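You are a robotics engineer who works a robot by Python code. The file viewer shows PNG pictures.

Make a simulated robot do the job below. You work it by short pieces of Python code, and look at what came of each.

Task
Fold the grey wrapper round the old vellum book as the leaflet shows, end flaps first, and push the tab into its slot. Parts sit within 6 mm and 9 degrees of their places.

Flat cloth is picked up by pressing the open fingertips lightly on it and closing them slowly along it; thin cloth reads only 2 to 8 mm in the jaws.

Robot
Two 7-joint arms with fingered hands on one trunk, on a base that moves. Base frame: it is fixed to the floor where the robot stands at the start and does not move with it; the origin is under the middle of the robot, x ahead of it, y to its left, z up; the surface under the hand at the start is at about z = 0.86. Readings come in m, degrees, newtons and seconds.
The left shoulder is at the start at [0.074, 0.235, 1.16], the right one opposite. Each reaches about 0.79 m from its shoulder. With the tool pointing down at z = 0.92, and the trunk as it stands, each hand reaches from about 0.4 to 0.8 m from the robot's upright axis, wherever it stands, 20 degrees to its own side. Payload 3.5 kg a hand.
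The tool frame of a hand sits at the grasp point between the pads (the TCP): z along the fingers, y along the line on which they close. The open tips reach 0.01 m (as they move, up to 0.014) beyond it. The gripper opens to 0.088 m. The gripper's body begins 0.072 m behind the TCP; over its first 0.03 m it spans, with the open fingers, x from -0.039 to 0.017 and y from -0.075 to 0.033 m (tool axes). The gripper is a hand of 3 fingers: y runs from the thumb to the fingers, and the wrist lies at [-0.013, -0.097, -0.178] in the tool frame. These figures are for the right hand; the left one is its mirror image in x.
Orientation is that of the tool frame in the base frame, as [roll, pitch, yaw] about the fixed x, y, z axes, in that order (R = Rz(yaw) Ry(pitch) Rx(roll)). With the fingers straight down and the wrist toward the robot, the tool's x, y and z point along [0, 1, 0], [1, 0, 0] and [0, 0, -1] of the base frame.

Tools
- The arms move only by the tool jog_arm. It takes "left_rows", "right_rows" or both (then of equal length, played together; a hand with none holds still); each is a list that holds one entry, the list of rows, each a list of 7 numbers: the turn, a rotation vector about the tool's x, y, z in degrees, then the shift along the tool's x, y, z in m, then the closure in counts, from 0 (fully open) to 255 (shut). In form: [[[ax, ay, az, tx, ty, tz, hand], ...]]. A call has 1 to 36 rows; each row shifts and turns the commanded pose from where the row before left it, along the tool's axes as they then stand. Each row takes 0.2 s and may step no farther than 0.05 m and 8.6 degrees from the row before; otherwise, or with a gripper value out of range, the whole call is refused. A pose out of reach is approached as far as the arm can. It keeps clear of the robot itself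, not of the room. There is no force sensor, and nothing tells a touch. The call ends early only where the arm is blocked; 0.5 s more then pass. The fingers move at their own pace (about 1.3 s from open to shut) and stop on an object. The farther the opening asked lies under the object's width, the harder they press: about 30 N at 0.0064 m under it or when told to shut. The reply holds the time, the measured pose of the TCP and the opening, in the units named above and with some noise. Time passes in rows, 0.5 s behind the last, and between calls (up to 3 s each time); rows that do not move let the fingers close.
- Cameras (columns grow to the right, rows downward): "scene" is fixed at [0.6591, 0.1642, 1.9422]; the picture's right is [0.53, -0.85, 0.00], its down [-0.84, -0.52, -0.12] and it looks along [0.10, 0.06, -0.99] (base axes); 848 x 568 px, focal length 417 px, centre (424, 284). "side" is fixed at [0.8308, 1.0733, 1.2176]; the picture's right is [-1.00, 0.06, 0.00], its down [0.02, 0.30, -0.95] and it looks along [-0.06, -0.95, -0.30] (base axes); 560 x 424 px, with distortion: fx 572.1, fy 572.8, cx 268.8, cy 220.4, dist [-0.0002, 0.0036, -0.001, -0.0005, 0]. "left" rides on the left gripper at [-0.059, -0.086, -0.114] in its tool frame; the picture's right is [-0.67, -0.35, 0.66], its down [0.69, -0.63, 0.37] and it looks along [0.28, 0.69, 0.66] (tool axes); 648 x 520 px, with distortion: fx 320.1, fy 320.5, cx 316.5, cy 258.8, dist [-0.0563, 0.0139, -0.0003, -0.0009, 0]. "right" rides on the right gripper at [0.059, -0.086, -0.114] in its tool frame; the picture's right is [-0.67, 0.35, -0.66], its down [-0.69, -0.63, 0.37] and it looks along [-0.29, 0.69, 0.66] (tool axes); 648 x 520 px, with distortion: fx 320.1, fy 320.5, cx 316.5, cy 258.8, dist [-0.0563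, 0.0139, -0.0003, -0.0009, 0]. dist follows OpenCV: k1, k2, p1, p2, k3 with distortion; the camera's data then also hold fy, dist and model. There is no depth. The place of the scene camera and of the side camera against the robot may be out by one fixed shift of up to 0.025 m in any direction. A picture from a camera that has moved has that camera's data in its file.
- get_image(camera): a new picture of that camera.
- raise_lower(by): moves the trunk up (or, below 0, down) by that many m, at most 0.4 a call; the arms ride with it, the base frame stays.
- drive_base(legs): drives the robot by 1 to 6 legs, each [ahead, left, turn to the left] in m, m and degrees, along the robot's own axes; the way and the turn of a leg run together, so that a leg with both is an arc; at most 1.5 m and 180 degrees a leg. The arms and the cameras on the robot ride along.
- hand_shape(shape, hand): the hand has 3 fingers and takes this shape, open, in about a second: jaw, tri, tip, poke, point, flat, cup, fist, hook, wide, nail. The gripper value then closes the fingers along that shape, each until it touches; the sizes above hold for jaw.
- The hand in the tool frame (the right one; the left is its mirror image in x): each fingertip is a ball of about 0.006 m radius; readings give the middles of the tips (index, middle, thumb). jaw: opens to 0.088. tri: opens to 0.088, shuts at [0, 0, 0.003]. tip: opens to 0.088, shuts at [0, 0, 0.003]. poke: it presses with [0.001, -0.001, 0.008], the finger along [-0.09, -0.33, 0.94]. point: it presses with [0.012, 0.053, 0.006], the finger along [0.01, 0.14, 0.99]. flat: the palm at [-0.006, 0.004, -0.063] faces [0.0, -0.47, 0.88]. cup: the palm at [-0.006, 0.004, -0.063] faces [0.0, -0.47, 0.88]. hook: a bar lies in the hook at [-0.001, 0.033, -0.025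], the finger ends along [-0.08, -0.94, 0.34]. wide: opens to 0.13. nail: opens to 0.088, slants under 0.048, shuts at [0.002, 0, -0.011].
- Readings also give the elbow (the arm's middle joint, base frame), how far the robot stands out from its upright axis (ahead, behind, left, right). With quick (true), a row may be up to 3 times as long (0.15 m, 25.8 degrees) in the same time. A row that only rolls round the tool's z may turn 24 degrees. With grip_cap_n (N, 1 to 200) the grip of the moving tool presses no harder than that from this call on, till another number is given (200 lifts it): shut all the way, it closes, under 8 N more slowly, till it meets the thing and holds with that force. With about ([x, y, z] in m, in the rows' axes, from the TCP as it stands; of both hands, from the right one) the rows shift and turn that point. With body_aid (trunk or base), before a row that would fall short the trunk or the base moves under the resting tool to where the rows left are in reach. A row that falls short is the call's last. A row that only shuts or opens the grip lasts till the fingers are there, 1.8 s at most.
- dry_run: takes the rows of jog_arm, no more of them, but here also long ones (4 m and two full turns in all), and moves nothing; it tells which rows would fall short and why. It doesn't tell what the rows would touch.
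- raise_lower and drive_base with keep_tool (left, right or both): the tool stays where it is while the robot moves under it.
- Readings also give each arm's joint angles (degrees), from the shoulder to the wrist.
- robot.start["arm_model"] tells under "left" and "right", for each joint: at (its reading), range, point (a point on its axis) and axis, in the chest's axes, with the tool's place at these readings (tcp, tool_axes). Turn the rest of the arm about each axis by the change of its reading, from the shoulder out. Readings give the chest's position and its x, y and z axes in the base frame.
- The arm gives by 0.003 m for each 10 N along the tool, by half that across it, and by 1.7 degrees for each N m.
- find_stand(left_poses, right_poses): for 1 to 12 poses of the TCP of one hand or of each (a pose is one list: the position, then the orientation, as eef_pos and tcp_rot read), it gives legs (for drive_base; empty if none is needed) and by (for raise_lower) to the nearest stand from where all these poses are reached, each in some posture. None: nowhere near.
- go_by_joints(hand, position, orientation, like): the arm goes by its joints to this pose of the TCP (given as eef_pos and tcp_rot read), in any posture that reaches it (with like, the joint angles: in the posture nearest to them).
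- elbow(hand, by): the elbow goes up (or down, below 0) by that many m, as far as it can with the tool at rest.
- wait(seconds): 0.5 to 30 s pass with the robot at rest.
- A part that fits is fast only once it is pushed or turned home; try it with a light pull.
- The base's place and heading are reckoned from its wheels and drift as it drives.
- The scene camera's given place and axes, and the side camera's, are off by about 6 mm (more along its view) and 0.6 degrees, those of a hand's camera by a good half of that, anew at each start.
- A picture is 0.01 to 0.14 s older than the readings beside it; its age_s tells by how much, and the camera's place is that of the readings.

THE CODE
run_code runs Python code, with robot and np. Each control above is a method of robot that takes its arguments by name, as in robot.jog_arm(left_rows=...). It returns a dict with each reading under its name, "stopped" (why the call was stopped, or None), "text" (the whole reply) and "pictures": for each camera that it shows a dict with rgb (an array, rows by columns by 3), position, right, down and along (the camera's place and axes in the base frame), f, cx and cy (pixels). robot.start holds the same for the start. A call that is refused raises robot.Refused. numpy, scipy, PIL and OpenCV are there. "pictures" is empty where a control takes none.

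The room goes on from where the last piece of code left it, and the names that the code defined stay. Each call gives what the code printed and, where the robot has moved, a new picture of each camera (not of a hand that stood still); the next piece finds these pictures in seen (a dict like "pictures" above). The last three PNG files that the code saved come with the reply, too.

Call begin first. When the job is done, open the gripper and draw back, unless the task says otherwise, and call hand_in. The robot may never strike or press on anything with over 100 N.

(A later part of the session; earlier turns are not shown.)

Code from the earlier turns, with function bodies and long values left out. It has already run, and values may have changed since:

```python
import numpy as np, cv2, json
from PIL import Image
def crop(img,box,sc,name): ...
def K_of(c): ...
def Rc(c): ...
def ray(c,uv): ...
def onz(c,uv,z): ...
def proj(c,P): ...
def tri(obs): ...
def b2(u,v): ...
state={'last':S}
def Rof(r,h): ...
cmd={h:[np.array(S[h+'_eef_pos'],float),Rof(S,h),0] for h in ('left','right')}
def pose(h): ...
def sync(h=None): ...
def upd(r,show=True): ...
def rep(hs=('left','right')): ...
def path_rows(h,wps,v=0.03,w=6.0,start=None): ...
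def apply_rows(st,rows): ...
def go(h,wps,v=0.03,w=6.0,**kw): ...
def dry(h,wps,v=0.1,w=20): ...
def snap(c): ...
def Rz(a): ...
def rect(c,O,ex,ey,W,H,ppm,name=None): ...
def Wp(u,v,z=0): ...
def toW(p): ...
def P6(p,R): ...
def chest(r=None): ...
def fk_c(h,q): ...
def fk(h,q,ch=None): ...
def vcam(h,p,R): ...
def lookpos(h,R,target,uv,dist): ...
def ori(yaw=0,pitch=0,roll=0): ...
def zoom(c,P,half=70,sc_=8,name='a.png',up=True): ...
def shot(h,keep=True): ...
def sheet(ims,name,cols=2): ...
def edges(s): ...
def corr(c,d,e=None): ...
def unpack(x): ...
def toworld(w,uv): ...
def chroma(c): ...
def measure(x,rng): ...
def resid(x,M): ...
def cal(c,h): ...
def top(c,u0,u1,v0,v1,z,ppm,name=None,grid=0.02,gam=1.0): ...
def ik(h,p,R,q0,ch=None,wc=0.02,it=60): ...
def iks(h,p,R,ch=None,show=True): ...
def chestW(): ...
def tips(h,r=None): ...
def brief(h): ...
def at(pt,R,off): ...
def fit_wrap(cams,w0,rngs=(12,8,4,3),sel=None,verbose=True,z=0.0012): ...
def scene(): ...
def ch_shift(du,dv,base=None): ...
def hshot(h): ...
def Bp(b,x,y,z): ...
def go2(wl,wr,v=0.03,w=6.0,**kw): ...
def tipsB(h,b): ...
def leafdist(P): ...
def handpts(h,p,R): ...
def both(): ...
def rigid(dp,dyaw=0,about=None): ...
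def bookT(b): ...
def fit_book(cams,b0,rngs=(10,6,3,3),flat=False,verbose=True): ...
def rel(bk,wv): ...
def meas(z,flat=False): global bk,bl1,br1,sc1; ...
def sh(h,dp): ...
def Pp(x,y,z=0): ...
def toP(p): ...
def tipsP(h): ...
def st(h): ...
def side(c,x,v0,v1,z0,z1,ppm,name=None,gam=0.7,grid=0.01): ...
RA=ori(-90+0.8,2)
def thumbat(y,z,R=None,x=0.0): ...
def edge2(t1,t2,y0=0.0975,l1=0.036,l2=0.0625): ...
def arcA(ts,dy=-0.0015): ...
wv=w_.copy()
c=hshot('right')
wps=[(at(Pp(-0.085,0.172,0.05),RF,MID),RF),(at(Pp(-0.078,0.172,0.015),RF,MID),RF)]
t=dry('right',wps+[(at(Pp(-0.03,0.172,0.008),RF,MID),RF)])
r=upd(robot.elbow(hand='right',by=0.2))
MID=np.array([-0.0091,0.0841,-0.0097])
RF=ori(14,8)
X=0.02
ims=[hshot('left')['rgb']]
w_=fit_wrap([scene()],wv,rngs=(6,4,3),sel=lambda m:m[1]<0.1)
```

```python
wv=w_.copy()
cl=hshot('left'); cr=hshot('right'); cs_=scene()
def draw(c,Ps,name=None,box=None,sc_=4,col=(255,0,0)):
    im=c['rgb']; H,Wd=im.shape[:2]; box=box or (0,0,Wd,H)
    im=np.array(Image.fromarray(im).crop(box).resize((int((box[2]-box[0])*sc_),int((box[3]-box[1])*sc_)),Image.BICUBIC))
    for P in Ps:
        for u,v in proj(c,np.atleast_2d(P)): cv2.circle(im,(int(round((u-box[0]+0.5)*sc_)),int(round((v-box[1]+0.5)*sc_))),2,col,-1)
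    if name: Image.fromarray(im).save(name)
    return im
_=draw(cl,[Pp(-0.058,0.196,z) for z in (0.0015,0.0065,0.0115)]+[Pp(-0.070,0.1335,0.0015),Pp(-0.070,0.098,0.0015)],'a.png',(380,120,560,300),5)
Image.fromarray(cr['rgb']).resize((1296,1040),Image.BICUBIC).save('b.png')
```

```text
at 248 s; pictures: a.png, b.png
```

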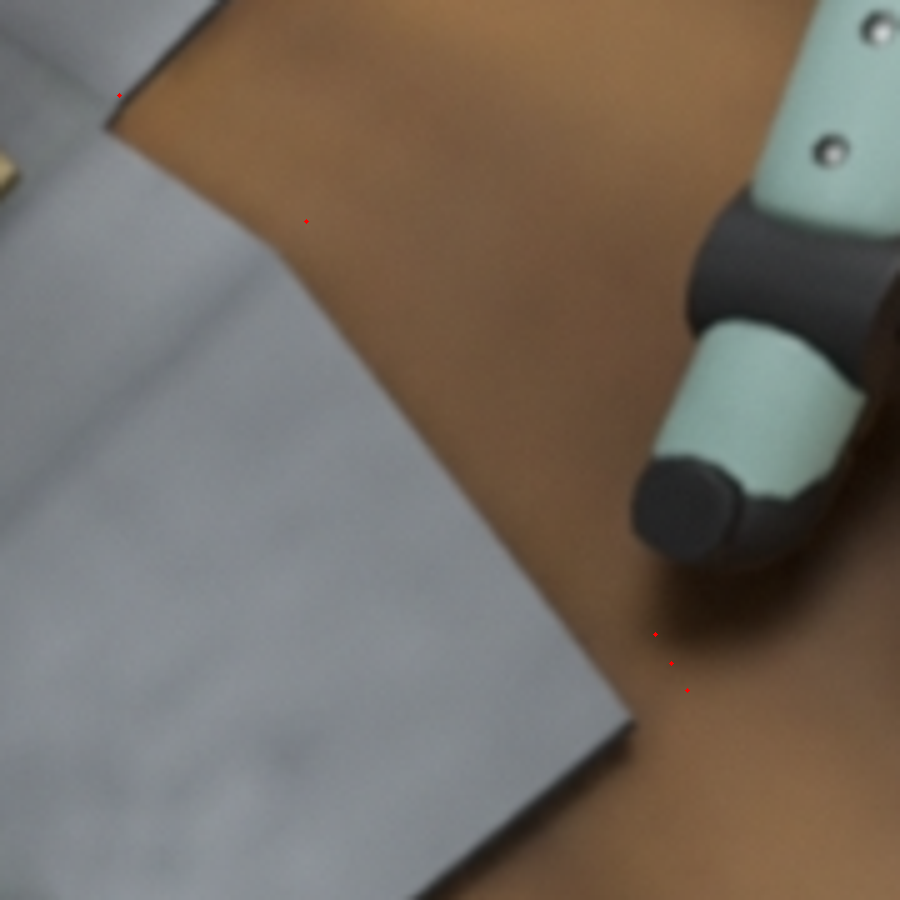

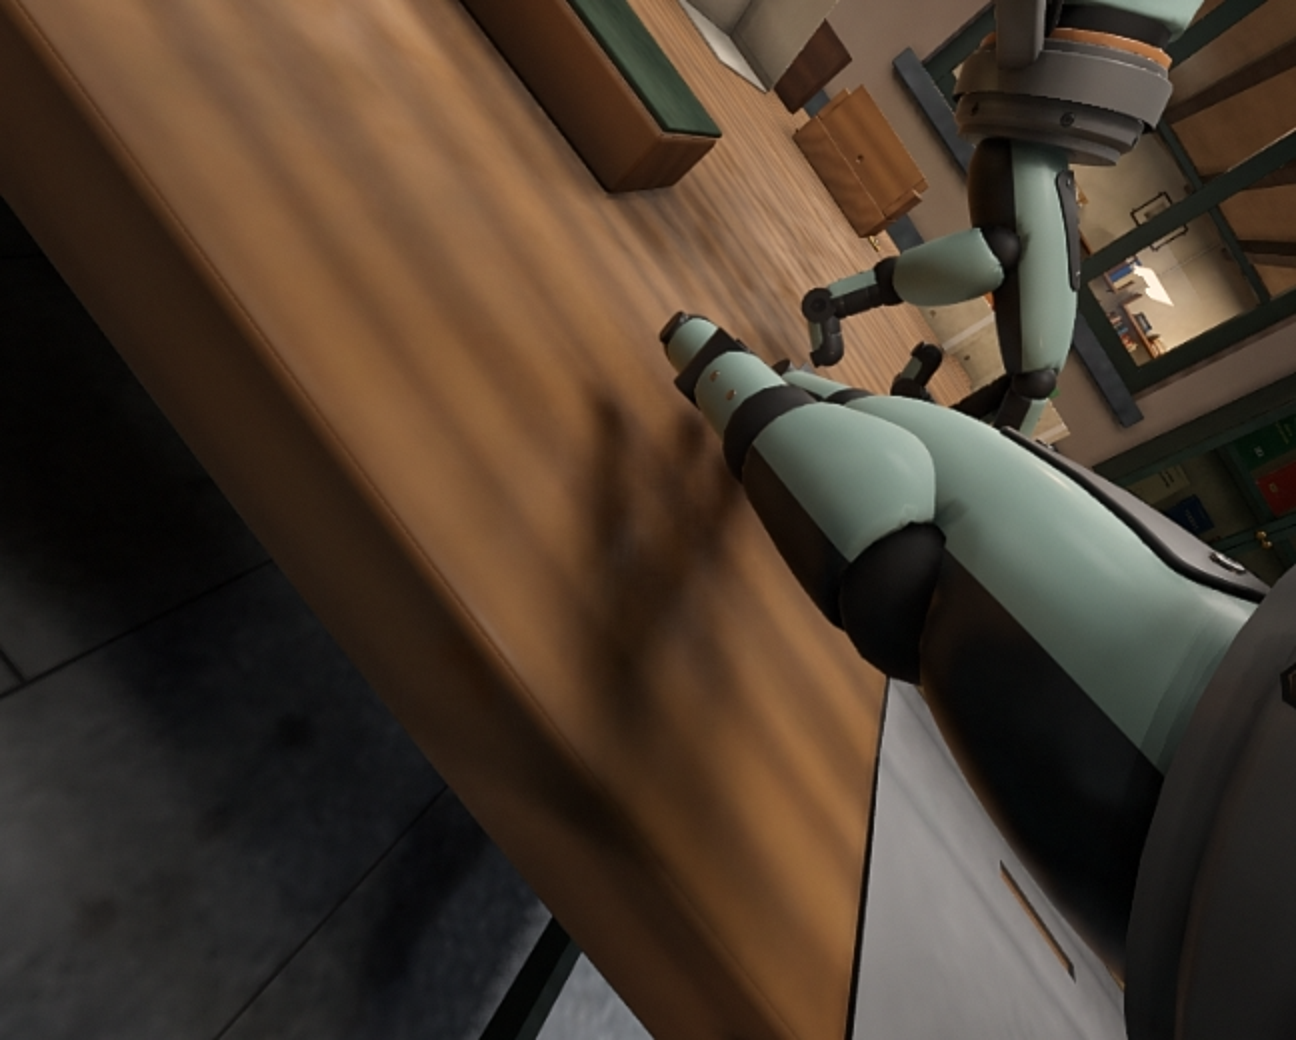

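```python
print('corner',toP(onz(cl,(380+634/5,120+720/5),0.864)),'crease',toP(onz(cl,(380+277/5,120+255/5),0.8615)),toP(onz(cl,(380+107/5,120+127/5),0.8615)),'mid tip',toP(onz(cl,(380+715/5,120+500/5),0.868)),tipsP('right')[1])
go2([(thumbat(0.21,0.025,x=X),RA,120),(thumbat(0.205,0.006,x=X),RA,120,4)],[(at(Pp(-0.072,0.171,0.0075),RF,MID),RF),(None,None)],v=0.01); st('left'); print(tipsP('right'))
L=[];Rr=[]
for y in (0.202,0.199,0.196,0.194): L.append((thumbat(y,0.006,x=X),RA,120,1)); Rr.append((None,None,None,1))
for k,(y,z,xr_) in enumerate([(0.1925,0.009,-0.072),(0.191,0.013,-0.072),(0.1895,0.017,-0.072),(0.188,0.021,-0.069),(0.1865,0.025,-0.061),(0.1845,0.029,-0.053),(0.1825,0.033,-0.045),(0.180,0.037,-0.040)]):
    L.append((thumbat(y,z,x=X),RA,120,1)); Rr.append((at(Pp(xr_,0.171-0.0005*k,0.0075),RF,MID),RF,None,1))
go2(L,Rr,v=0.05); st('left'); print(tipsP('right'))
w_=fit_wrap([scene()],wv+[0,-0.008,0],rngs=(6,4,3),sel=lambda m:m[1]<0.1)
```

```text
corner [-0.0536  0.1966  0.004 ] crease [-0.0657  0.1346  0.0015] [-0.0663  0.1012  0.0015] mid tip [-0.0685  0.1896  0.008 ] [-70.2 191.6   9.5]
l cmdP [ 21.1 174.8  -4.7] err [-2.5  0.4  2.7] rot [ 0.1  0.3 -0.4] idx [ 18.5 146.2  10. ] thumb [ 18.7 205.8   8.1] tool [ -0.1  29.4 -11. ] [ -0.1 -30.2 -11.1]
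[[ -79.5  189.2   17. ]
 [ -69.4  173.9    9.9]
 [-120.   204.7   30.9]]
l cmdP [ 21.1 149.8  26.3] err [-1.1  0.2 -1.3] rot [ 0.1  0.3 -0.4] idx [ 20.2 120.9  37.2] thumb [ 20.  180.6  35.1] tool [  0.2  29.6 -11.2] [ -0.1 -30.2 -11.1]
[[-45.7 186.7  15.2]
 [-34.6 171.2   9.7]
 [-86.2 202.2  29.3]]
wrap [-198.3 -135.9   -5.1] [171] rms 0.4
at 253 s; pictures: scene, right, left, side
```

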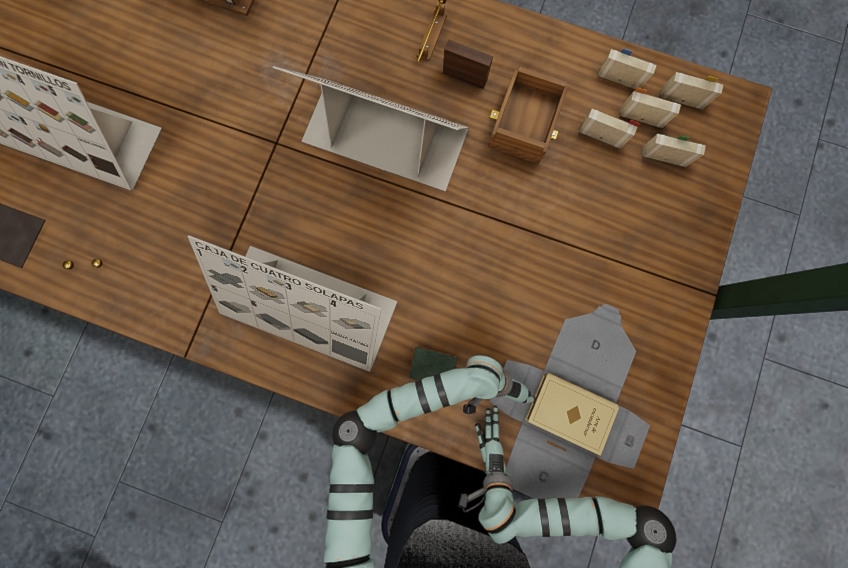

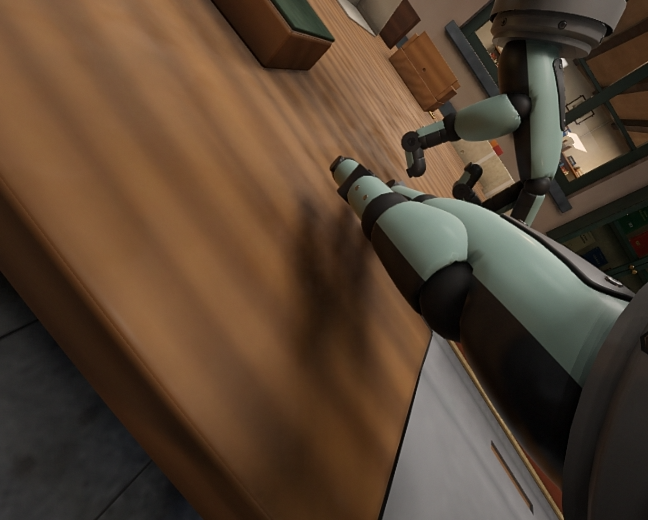

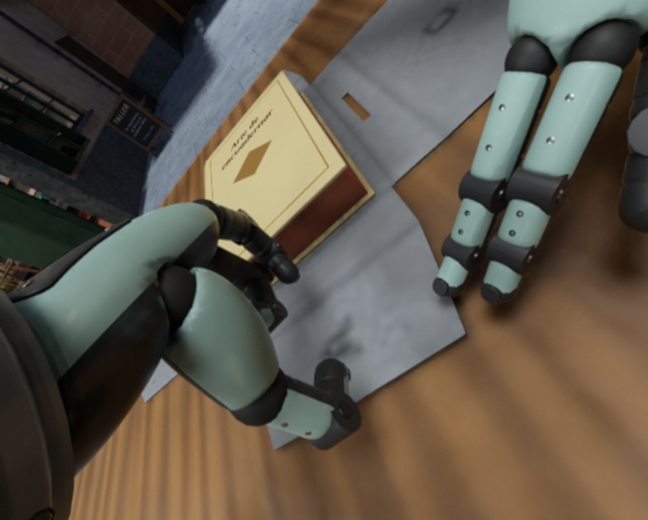

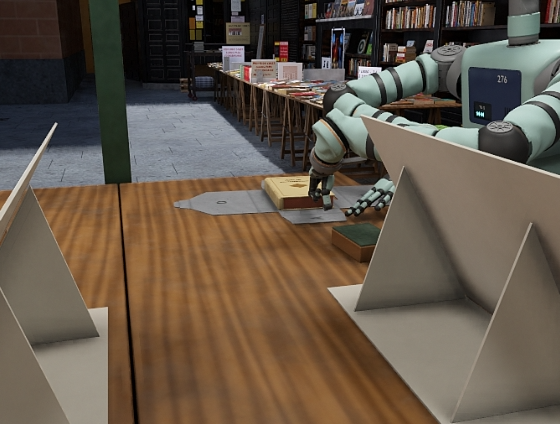

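```python
go2([(sh('left',[0,0.02,0.03]),None),(None,None)],[(sh('right',[-0.03,0,0.005]),None),(sh('right',[-0.03,0,0.09]),None)],v=0.015)
wv=w_.copy()
def oriP(yaw=0,pitch=0,roll=0): return ori(yaw+wv[2],pitch,roll)
go('right',[(Pp(-0.06,-0.02,0.12),oriP(40,20))])
upd(robot.hand_shape(shape='poke',hand='right')); cmd['right'][2]=0; r=upd(robot.wait(seconds=1.0)); print(r['right_fingertips'])
sc1=scene(); wv=fit_wrap([sc1],wv,rngs=(6,4,3)); cl=hshot('left'); cr=hshot('right')
for c in (cl,cr):
    b_=fit_book([c],[wv[0]+0.001,wv[1]+0.001,0.0345,0,0,wv[2]],rngs=(14,8,4,3)); w_=fit_wrap([c],wv,rngs=(8,4,3),sel=lambda m:m[1]<0.11); print(rel(b_,w_))
rep()
```

```text
[[0.0023, -0.0002, 0.0016], [-0.0074, -0.0029, -0.0391], [0.005, -0.0031, -0.0354]]
wrap [-198.  -135.8   -5.1] [205] rms 0.43
book [-192.8 -133.5   34.1    0.1    0.1   -5.2] [111] rms 0.24
wrap [-200.2 -130.6   -2.9] [74] rms 0.85
[ 7.5 -2.6 -2.3]
book [-197.  -135.5   32.8    0.1    0.1   -5.1] [143] rms 0.17
wrap [-199.6 -136.5   -5. ] [40] rms 0.14
[ 2.5  1.2 -0.1]
left p [ 0.6634 -0.0666  0.9162] rot [178.1, 0.5, 13.0] open 0.0472 err mm [-2.  -2.  -0.1] deg 0.58 q [71.1, 43.1, -54.9, 85.1, 120.4, -76.4, -20.2] elb [0.4126, 0.1993, 1.0749]
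right p [ 0.6412 -0.2718  0.9811] rot [160.1, 0.1, 137.2] open 0.0 err mm [3.1 0.9 1.1] deg 0.21 q [73.6, 82.8, -71.5, 137.2, 46.5, -46.4, 78.0] elb [0.4836, -0.667, 1.1752]
t 259.1 base [0.1595, -0.2291, 12.3] chest [0.1769, -0.226, 1.1465] [0.9673, 0.208, -0.1449]
at 259 s; pictures: scene, right, left, side
```

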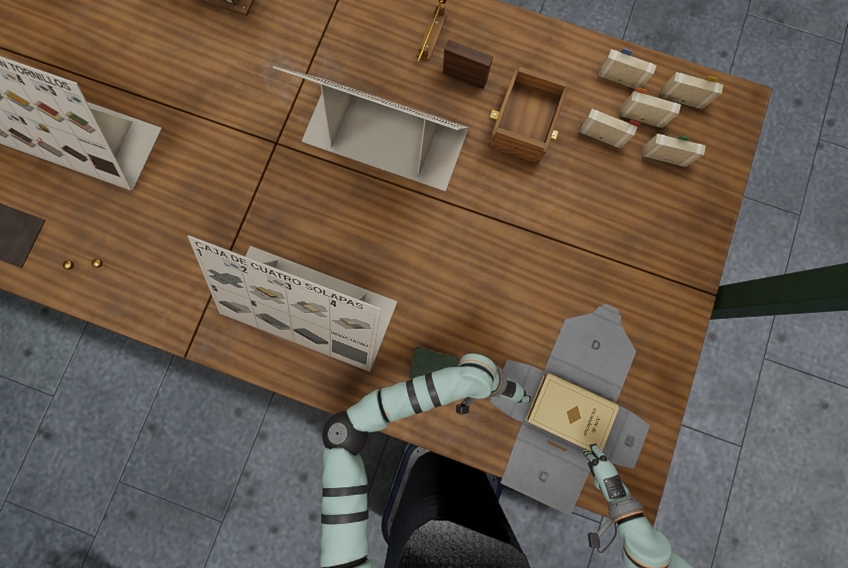

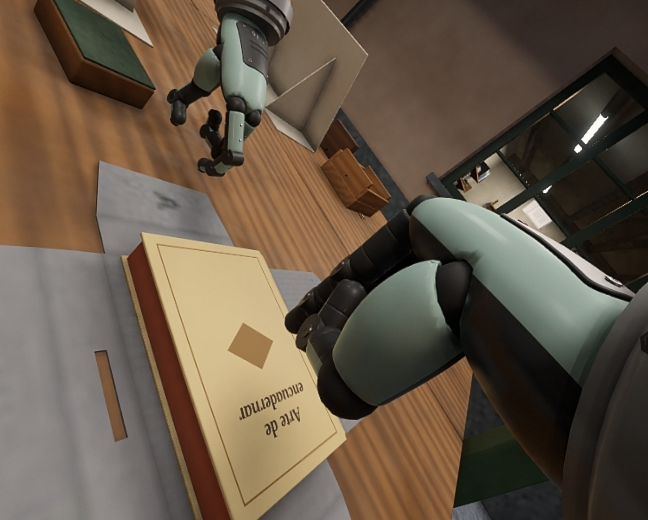

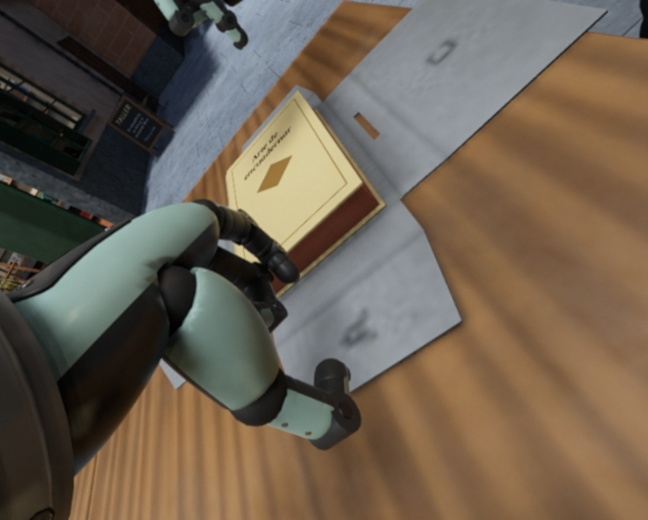

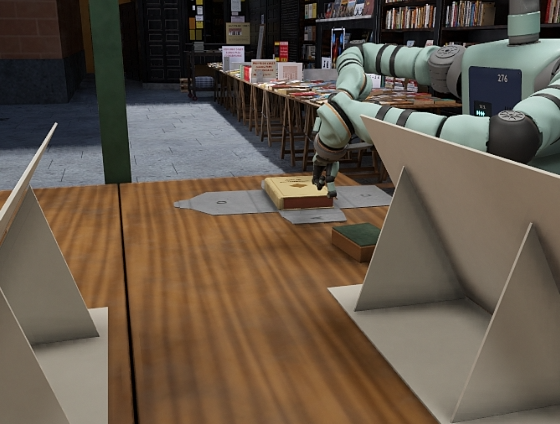

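```python
PK=np.array([0.002,0.0,0.0016]); RP=oriP(12,25)
go('right',[(at(Pp(0,0.005,0.07),RP,PK),RP),(at(Pp(0,0.005,0.045),RP,PK),RP,None,4)],v=0.02); st('right')
for z in (0.040,0.037,0.035):
    go('right',[(at(Pp(0,0.005,z),RP,PK),RP,None,2)]); st('right')
RA=oriP(-90,2); X=0.0
go('left',[(thumbat(0.21,0.03),RA,120),(thumbat(0.207,0.015),RA,120)],v=0.02)
go('left',[(thumbat(0.205,0.006),RA,120,3)]); st('left')
go('left',[(thumbat(0.193,0.006),RA,120,6)]); st('left')
def sv(): return side(hshot('right'),0.0,0.08,0.24,-0.03,0.10,4000)
ims=[sv()]
for y,z in ((0.192,0.012),(0.190,0.019),(0.187,0.027)):
    go('left',[(thumbat(y,z),RA,120,3)]); st('left'); ims.append(sv())
sheet(ims,'a.png')
w_=fit_wrap([scene()],wv,rngs=(6,4,3),sel=lambda m:m[1]<0.1)
```

```text
r cmdP [-0.2  2.9 46.5] err [ 1.1  1.9 -1.6] rot [ 0.1  0.3 -0. ] idx [ 0.7  7.2 43.4] thumb [-17.5   6.   75.8] tool [ 2.3 -0.2  1.6] [  5.   -3.1 -35.4]
r cmdP [-0.2  2.9 41.5] err [ 0.7  1.4 -0.1] rot [0.1 0.3 0.1] idx [ 0.4  6.7 39.9] thumb [-17.9   5.6  72.3] tool [ 2.3 -0.2  1.6] [  5.   -3.1 -35.4]
r cmdP [-0.2  2.9 38.5] err [0.4 1.7 1.8] rot [0.1 0.2 0.1] idx [ 1.6  7.3 37.6] thumb [-18.3   5.8  71.1] tool [2.3 0.8 3.3] [  5.   -3.1 -35.4]
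r cmdP [-0.2  2.9 36.5] err [1.1 1.8 2.3] rot [ 0.1 -0.1  0. ] idx [ 0.6  7.  36.3] thumb [-17.7   5.9  69.6] tool [ 2.2 -0.7  2.4] [  5.   -3.1 -35.4]
l cmdP [  1.  174.8  -4.7] err [-2.3 -1.2  2.4] rot [ 0.3 -0.1  0.1] idx [ -1.3 145.2   9.9] thumb [ -1.4 203.9   7.9] tool [ -0.1  28.5 -11.4] [ -0.1 -30.2 -11.1]
l cmdP [  1.  162.8  -4.7] err [-2.6  2.1  2.3] rot [ 0.3 -0.   0.2] idx [ -1.8 135.5   8.3] thumb [ -2.8 197.2   7.6] tool [-0.1 29.5 -9.8] [ -1.  -32.2 -11. ]
l cmdP [  1.  161.8   1.3] err [-1.4  0.7  0.8] rot [ 0.1  0.2 -0.2] idx [ -0.6 134.   14.1] thumb [ -1.7 193.8  11.8] tool [ -0.1  28.8 -11.1] [ -1.4 -31.1 -10.7]
l cmdP [  1.  159.8   8.3] err [-1.4  2.1 -1. ] rot [ 0.1  0.1 -0.1] idx [ -0.7 133.4  19.3] thumb [ -0.6 191.7  18.3] tool [ -0.1  28.8 -11.1] [  0.  -29.5 -12. ]
l cmdP [  1.  156.8  16.3] err [-0.1  3.  -0.8] rot [ 0.1  0.1 -0.1] idx [  0.6 131.4  27.5] thumb [  0.4 190.   24.7] tool [ -0.1  28.8 -11.1] [ -0.3 -29.8 -10.2]
wrap [-197.7 -143.6   -5. ] [162] rms 0.42
at 270 s; pictures: scene, right, left, side, a.png
```

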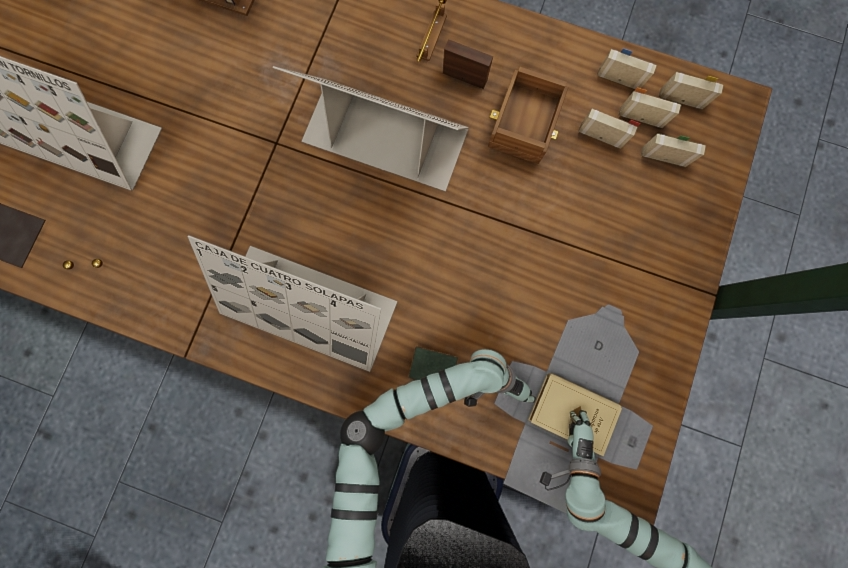

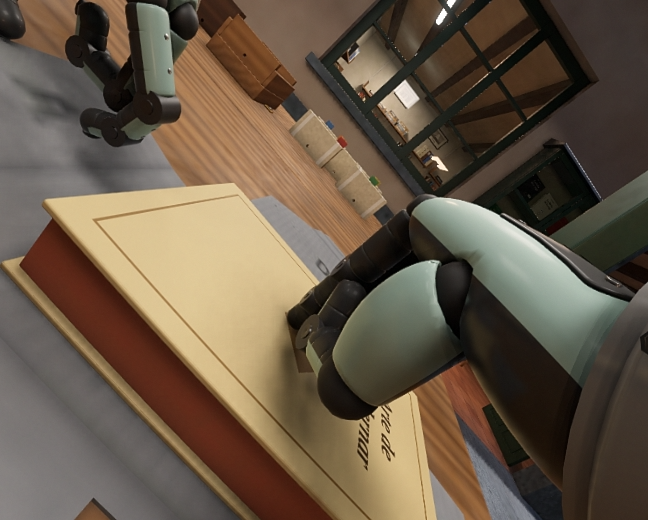

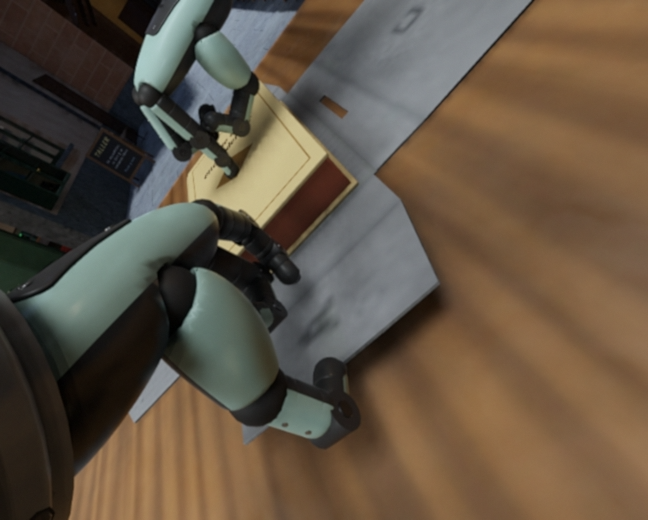

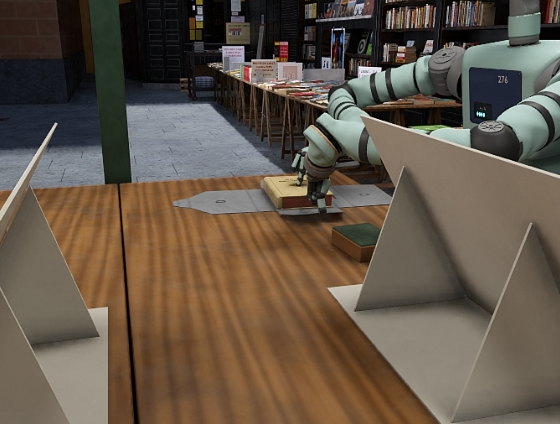

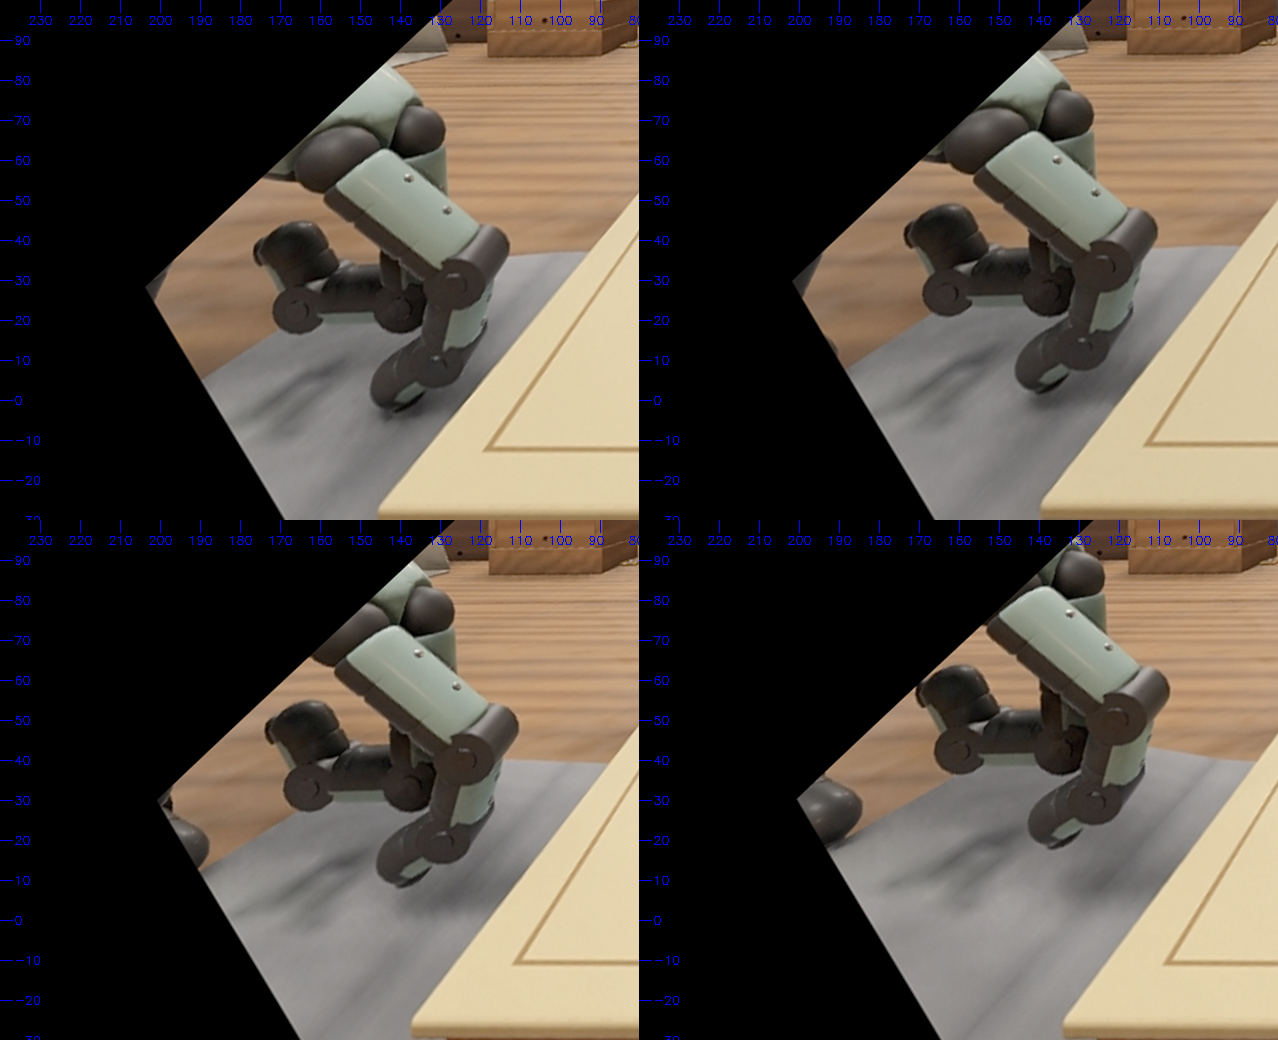

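```python
sc1=scene(); cr=hshot('right'); b_=fit_book([cr],[w_[0]+0.001,w_[1]+0.003,0.0345,0,0,wv[2]],rngs=(14,8,4,3)); print(rel(b_,w_)); b_=fit_book([sc1],[*b_[:2],0.0345,0,0,wv[2]],flat=True); print(rel(b_,w_))
yc=0.0897
def arcpt(a,rad): return yc+rad*np.cos(np.radians(a))+0.0005,rad*np.sin(np.radians(a))+0.0075
ims=[]
for seg in ([(14,0.0965),(17,0.096),(20,0.0955),(23,0.095)],[(26,0.0945),(29,0.094),(32,0.0935),(35,0.093)]):
    go('left',[(thumbat(*arcpt(a,rad)),RA,120,1) for a,rad in seg]); st('left'); ims.append(hshot('left')['rgb']); ims.append(hshot('right')['rgb'])
    w_=fit_wrap([scene()],w_,rngs=(6,4,3),sel=lambda m:m[1]<0.1)
sheet(ims,'a.png')
```

```text
book [-196.4 -141.3   34.3    0.1    0.2   -5.4] [82] rms 0.1
[ 1.2  2.3 -0.4]
book [-195.4 -141.1   34.5    0.    -0.    -5.6] [117] rms 0.2
[ 2.1  2.7 -0.6]
l cmdP [  1.  147.5  34. ] err [-2.4  0.3  1.3] rot [-0.   0.  -0.1] idx [ -1.6 119.1  47.4] thumb [ -1.1 178.5  44.9] tool [ -0.1  28.8 -11.1] [  0.3 -30.6 -10.7]
wrap [-197.8 -143.8   -5. ] [162] rms 0.42
l cmdP [  1.  136.2  50.2] err [-2.3 -0.6 -1. ] rot [-0.1  0.2 -0.2] idx [ -1.5 107.   61.3] thumb [ -2.2 166.3  58.8] tool [ -0.1  28.8 -11.1] [ -1.1 -30.5 -10.7]
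wrap [-197.8 -143.8   -5. ] [162] rms 0.43
at 273 s; pictures: scene, left, side, a.png
```

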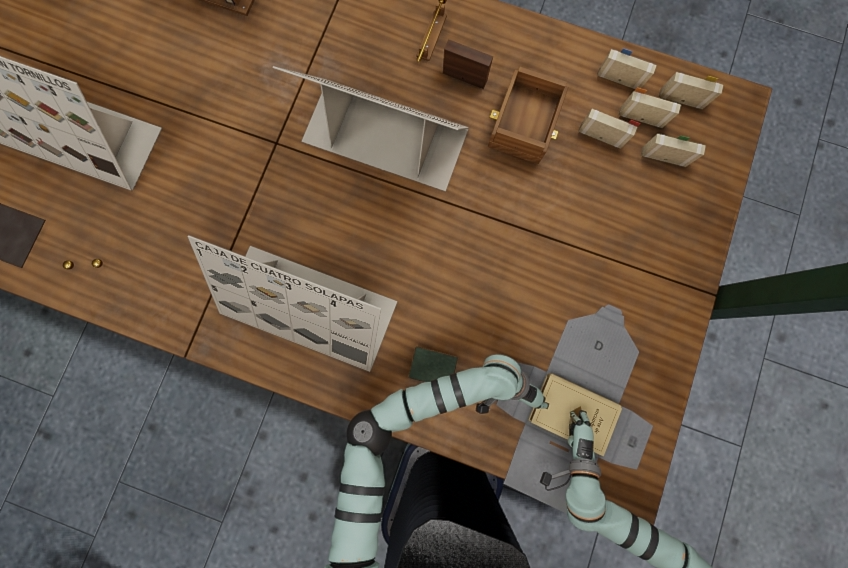

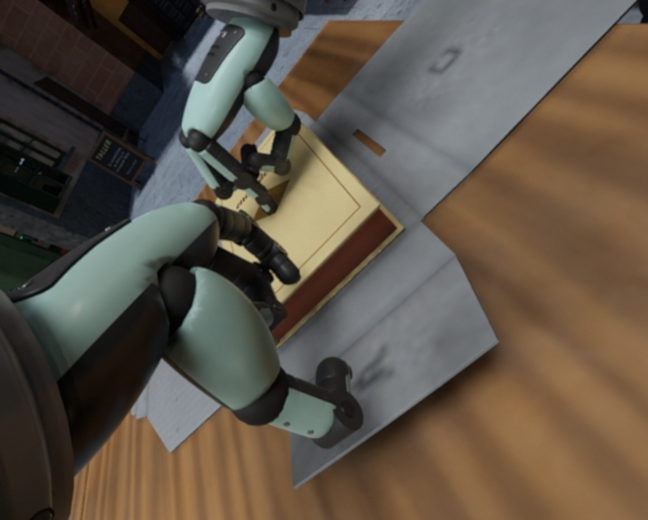

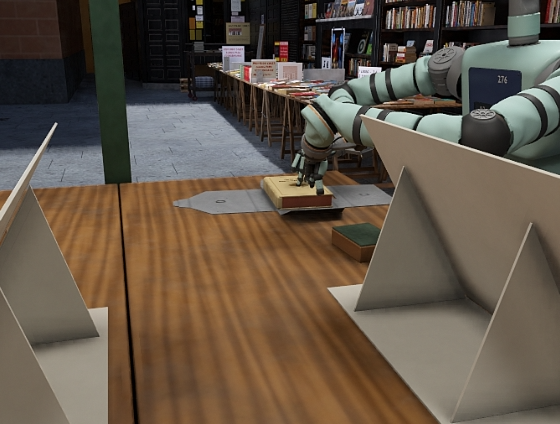

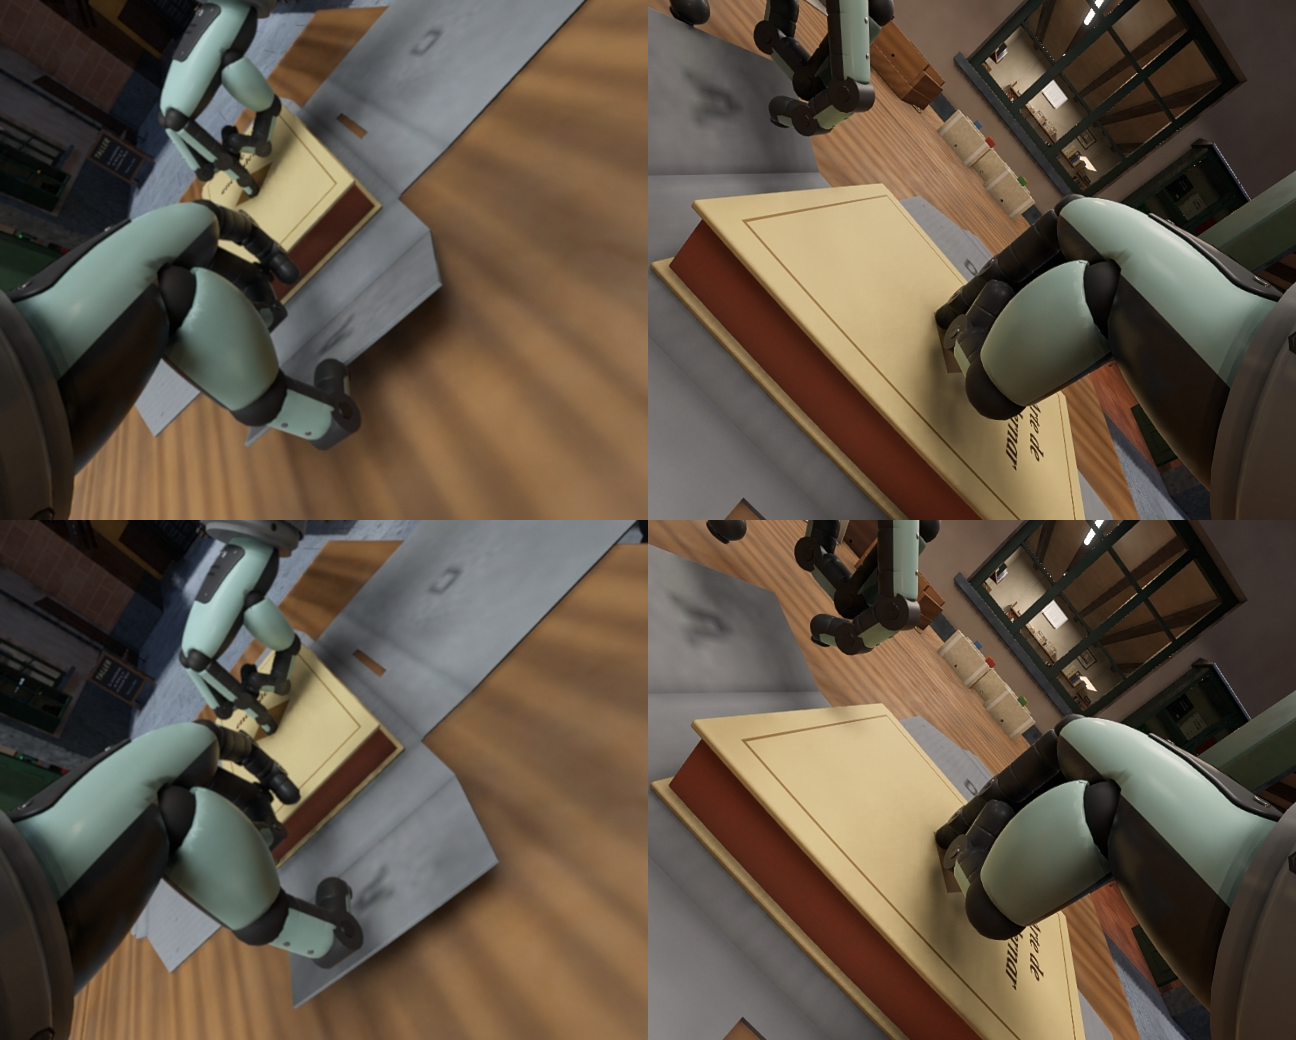

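```python
wv=w_.copy()
go2([(sh('left',[0,0.06,0.04]),None)],[(sh('right',[0,0,0.04]),None)],v=0.02)
upd(robot.hand_shape(shape='flat',hand='left')); cmd['left'][2]=0; sync()
R=oriP(15,40,-10); p=lookpos('right',R,Pp(0,0.13,0.03),(150,200),0.22); print(toP(p),toP(vcam('right',p,R)['position']))
go2([(Pp(0,0.31,0.06),oriP(-80,0))],[(p,R)]); r=upd(robot.wait(seconds=0.5)); print(r['left_fingertips']); rep(); print(toW(r['left_elbow']),toW(r['right_elbow']))
def chain(y0,ls,angs,z0=0.00075):
    pts=[(y0,z0)];a=0
    for l,t in zip(ls,angs):
        a+=np.radians(t); pts.append((pts[-1][0]+l*np.cos(a),pts[-1][1]+l*np.sin(a)))
    return pts
def model(A=(0,0),B=(0,0),C=(0,0),Dd=(0,0,0,0)):
    L=[]
    for sg,an in ((1,A),(-1,B)):
        if an is None: continue
        c=chain(0.0975,(0.036,0.0625),an); hw=(0.070,0.070,0.058)
        L.append([(h,sg*y,z) for (y,z),h in zip(c,hw)]+[(-h,sg*y,z) for (y,z),h in list(zip(c,hw))[::-1]]); L.append([(0.07,sg*c[1][0],c[1][1]),(-0.07,sg*c[1][0],c[1][1])])
    if C is not None:
        c=chain(0.072,(0.038,0.1155),C); L.append([(-y,0.0985,z) for y,z in c]+[(-y,-0.0985,z) for y,z in c[::-1]]); L.append([(-c[1][0],0.0985,c[1][1]),(-c[1][0],-0.0985,c[1][1])])
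        s1=chain(0.072,(0.0117,),C)[1]; s2=chain(0.072,(0.0175,),C)[1]; L.append([(-s1[0],0.026,s1[1]),(-s2[0],0.026,s2[1]),(-s2[0],-0.026,s2[1]),(-s1[0],-0.026,s1[1]),(-s1[0],0.026,s1[1])])
    if Dd is not None:
        c=chain(0.072,(0.0405,0.1025,0.044,0.0255,0.0,0.0125),(Dd[0],Dd[1],0,Dd[2],0,Dd[3])); hw=(0.0985,0.0985,0.0985,0.040,0.030,0.0235,0.0175)
        L.append([(y,h,z) for (y,z),h in zip(c,hw)]+[(y,-h,z) for (y,z),h in list(zip(c,hw))[::-1]])
        for i in (1,3,4): L.append([(c[i][0],hw[i],c[i][1]),(c[i][0],-hw[i],c[i][1])])
    return L
def dots(L,step=0.004):
    P=[]
    for l in L:
        for a,b in zip(l[:-1],l[1:]):
            a=np.array(a);b=np.array(b);n=max(1,int(np.linalg.norm(b-a)/step)); P+=[Pp(*(a+(b-a)*i/n)) for i in range(n+1)]
    return np.array(P)
cr=hshot('right'); sc1=scene()
w_=fit_wrap([sc1],wv,rngs=(6,4,3),sel=lambda m:m[1]<0.1); b_=fit_book([sc1],[wv[0]+0.002,wv[1]+0.002,0.0345,0,0,wv[2]],flat=True); print(rel(b_,w_))
_=side(cr,-0.064,0.07,0.21,-0.02,0.06,8000,'a.png')
```

```text
[-0.0429  0.0237  0.077 ] [-0.1941  0.0503  0.096 ]
[[-0.0098, 0.0808, -0.0205], [0.0088, 0.0889, -0.0161], [-0.0338, 0.047, -0.0389]]
left p [0.6553 0.0551 0.9179] rot [179.7, 0.1, 17.3] open 0.0809 err mm [-1.4  0.6 -2.1] deg 0.38 q [66.2, 56.2, -50.5, 84.4, 128.5, -81.5, -27.7] elb [0.3616, 0.2494, 1.0871]
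right p [ 0.6523 -0.2345  0.9366] rot [140.0, 10.1, 112.7] open 0.0 err mm [ 0.7  0.5 -0.4] deg 0.21 q [60.0, 54.8, -76.0, 136.2, 14.9, -102.6, 114.1] elb [0.5275, -0.584, 1.0466]
t 278.6 base [0.1595, -0.2291, 12.3] chest [0.1772, -0.2249, 1.1447] [0.9671, 0.2079, -0.1469]
[-0.417   0.4191  0.2271] [-0.4351 -0.4305  0.1866]
wrap [-197.6 -143.6   -5. ] [177] rms 0.42
book [-195.5 -141.6   34.5    0.     0.    -5.5] [151] rms 0.18
[ 2.   2.2 -0.5]
at 279 s; pictures: scene, right, left, side, a.png
```

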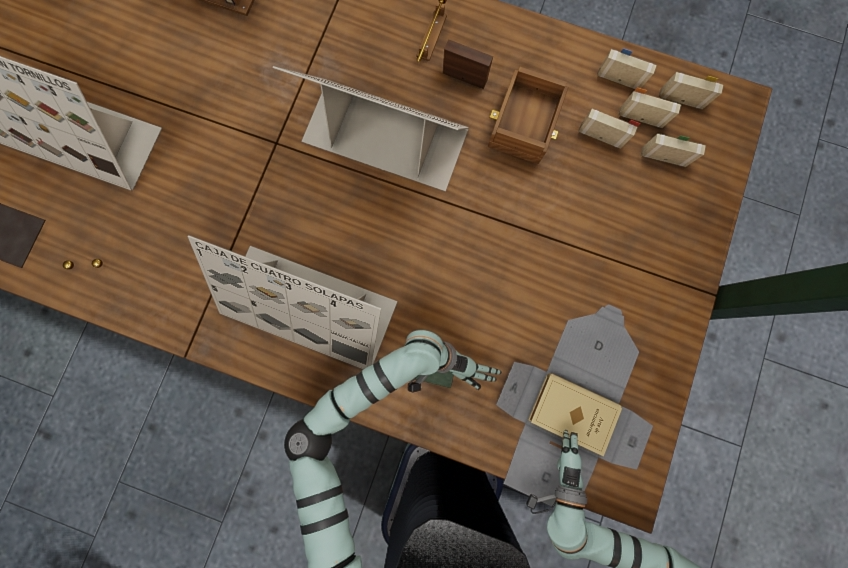

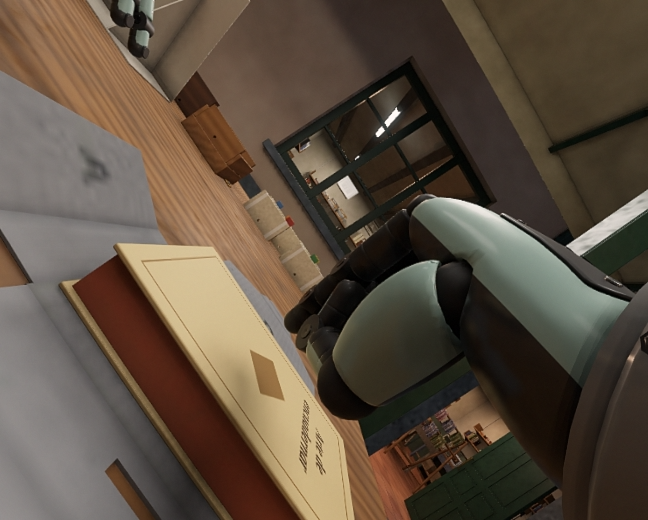

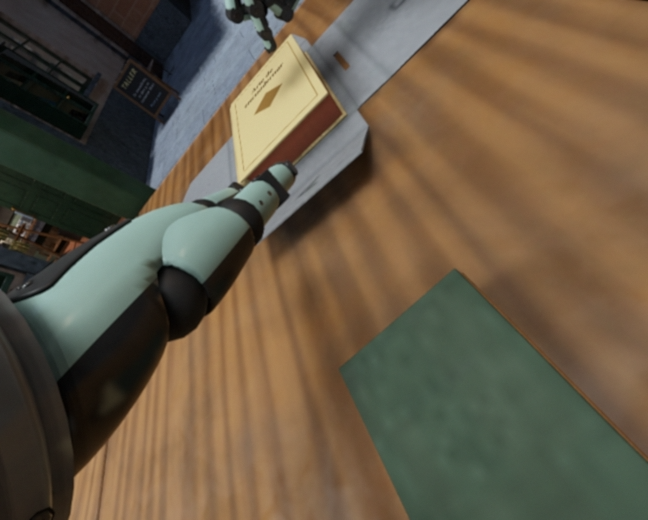

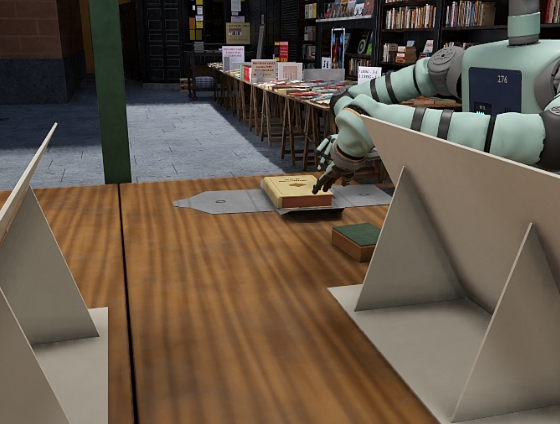

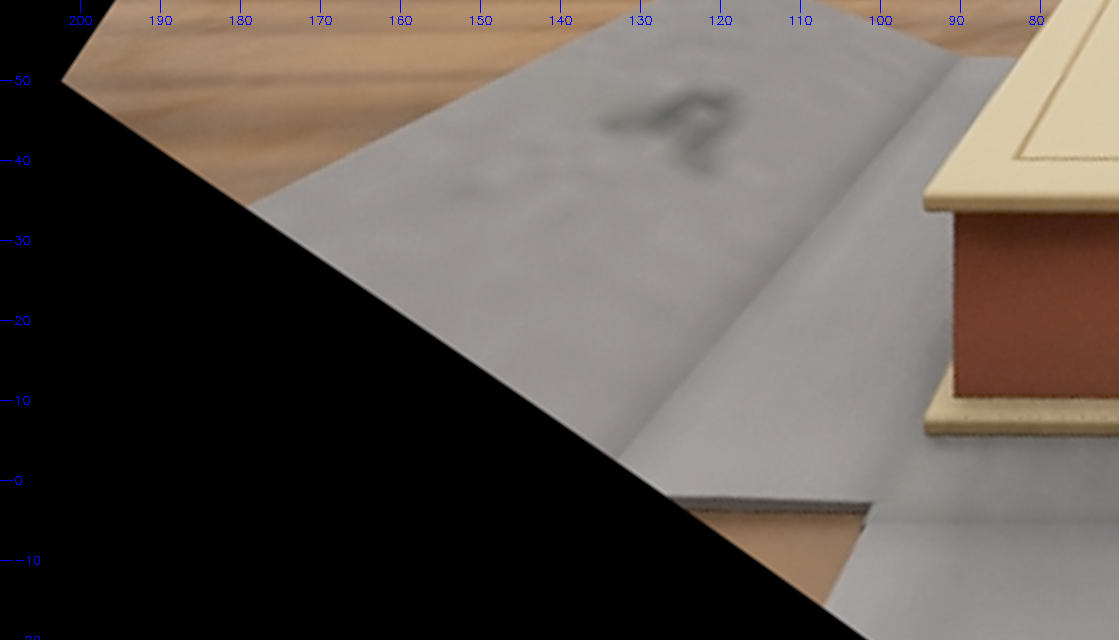

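```python
R=oriP(30,40,-10); p=lookpos('right',R,Pp(0,0.12,0.04),(170,180),0.25); print(toP(p),toP(vcam('right',p,R)['position']))
ML=np.array([0.0088,0.0889,-0.0161]); RS=oriP(-82,4)
def fl(y,z,R=None,x=0.008): R=R or RS; return at(Pp(x,y,z),R,ML)
go2([(fl(0.215,0.03),RS),(fl(0.212,0.010),RS,None,3)],[(p,R),(None,None)],v=0.02); print(tipsP('left'))
go('left',[(fl(0.168,0.0095),RS)],v=0.008); print(tipsP('left'))
ims=[hshot('right')['rgb']]
def ap(a,r_): return 0.0975+r_*np.cos(np.radians(a)),r_*np.sin(np.radians(a))
go('left',[(fl(*ap(a,r_)),RS,None,1) for a,r_ in ((12,0.068),(18,0.065),(24,0.062),(30,0.060),(37,0.058),(44,0.056),(51,0.055))]); ims.append(hshot('right')['rgb'])
go('left',[(fl(*ap(a,r_)),RS,None,1) for a,r_ in ((58,0.054),(65,0.053),(72,0.052),(79,0.052),(85,0.052))]); ims.append(hshot('right')['rgb']); print(tipsP('left'))
sheet(ims,'a.png')
w_=fit_wrap([scene()],wv,rngs=(6,4,3),sel=lambda m:m[1]<0.1)
```

```text
[-0.0387 -0.0168  0.0775] [-0.1916 -0.0303  0.0965]
[[-13.9 218.6  14.7]
 [  5.7 212.8  10.9]
 [-42.5 250.   30.5]]
[[-12.7 175.7  12.3]
 [  6.9 169.9   8.5]
 [-41.3 207.1  28.2]]
[[-14.1 110.8  55.3]
 [  5.5 105.1  52.3]
 [-42.7 140.   71.2]]
wrap [-197.5 -143.7   -5.1] [168] rms 0.47
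at 285 s; pictures: scene, right, left, side, a.png
```

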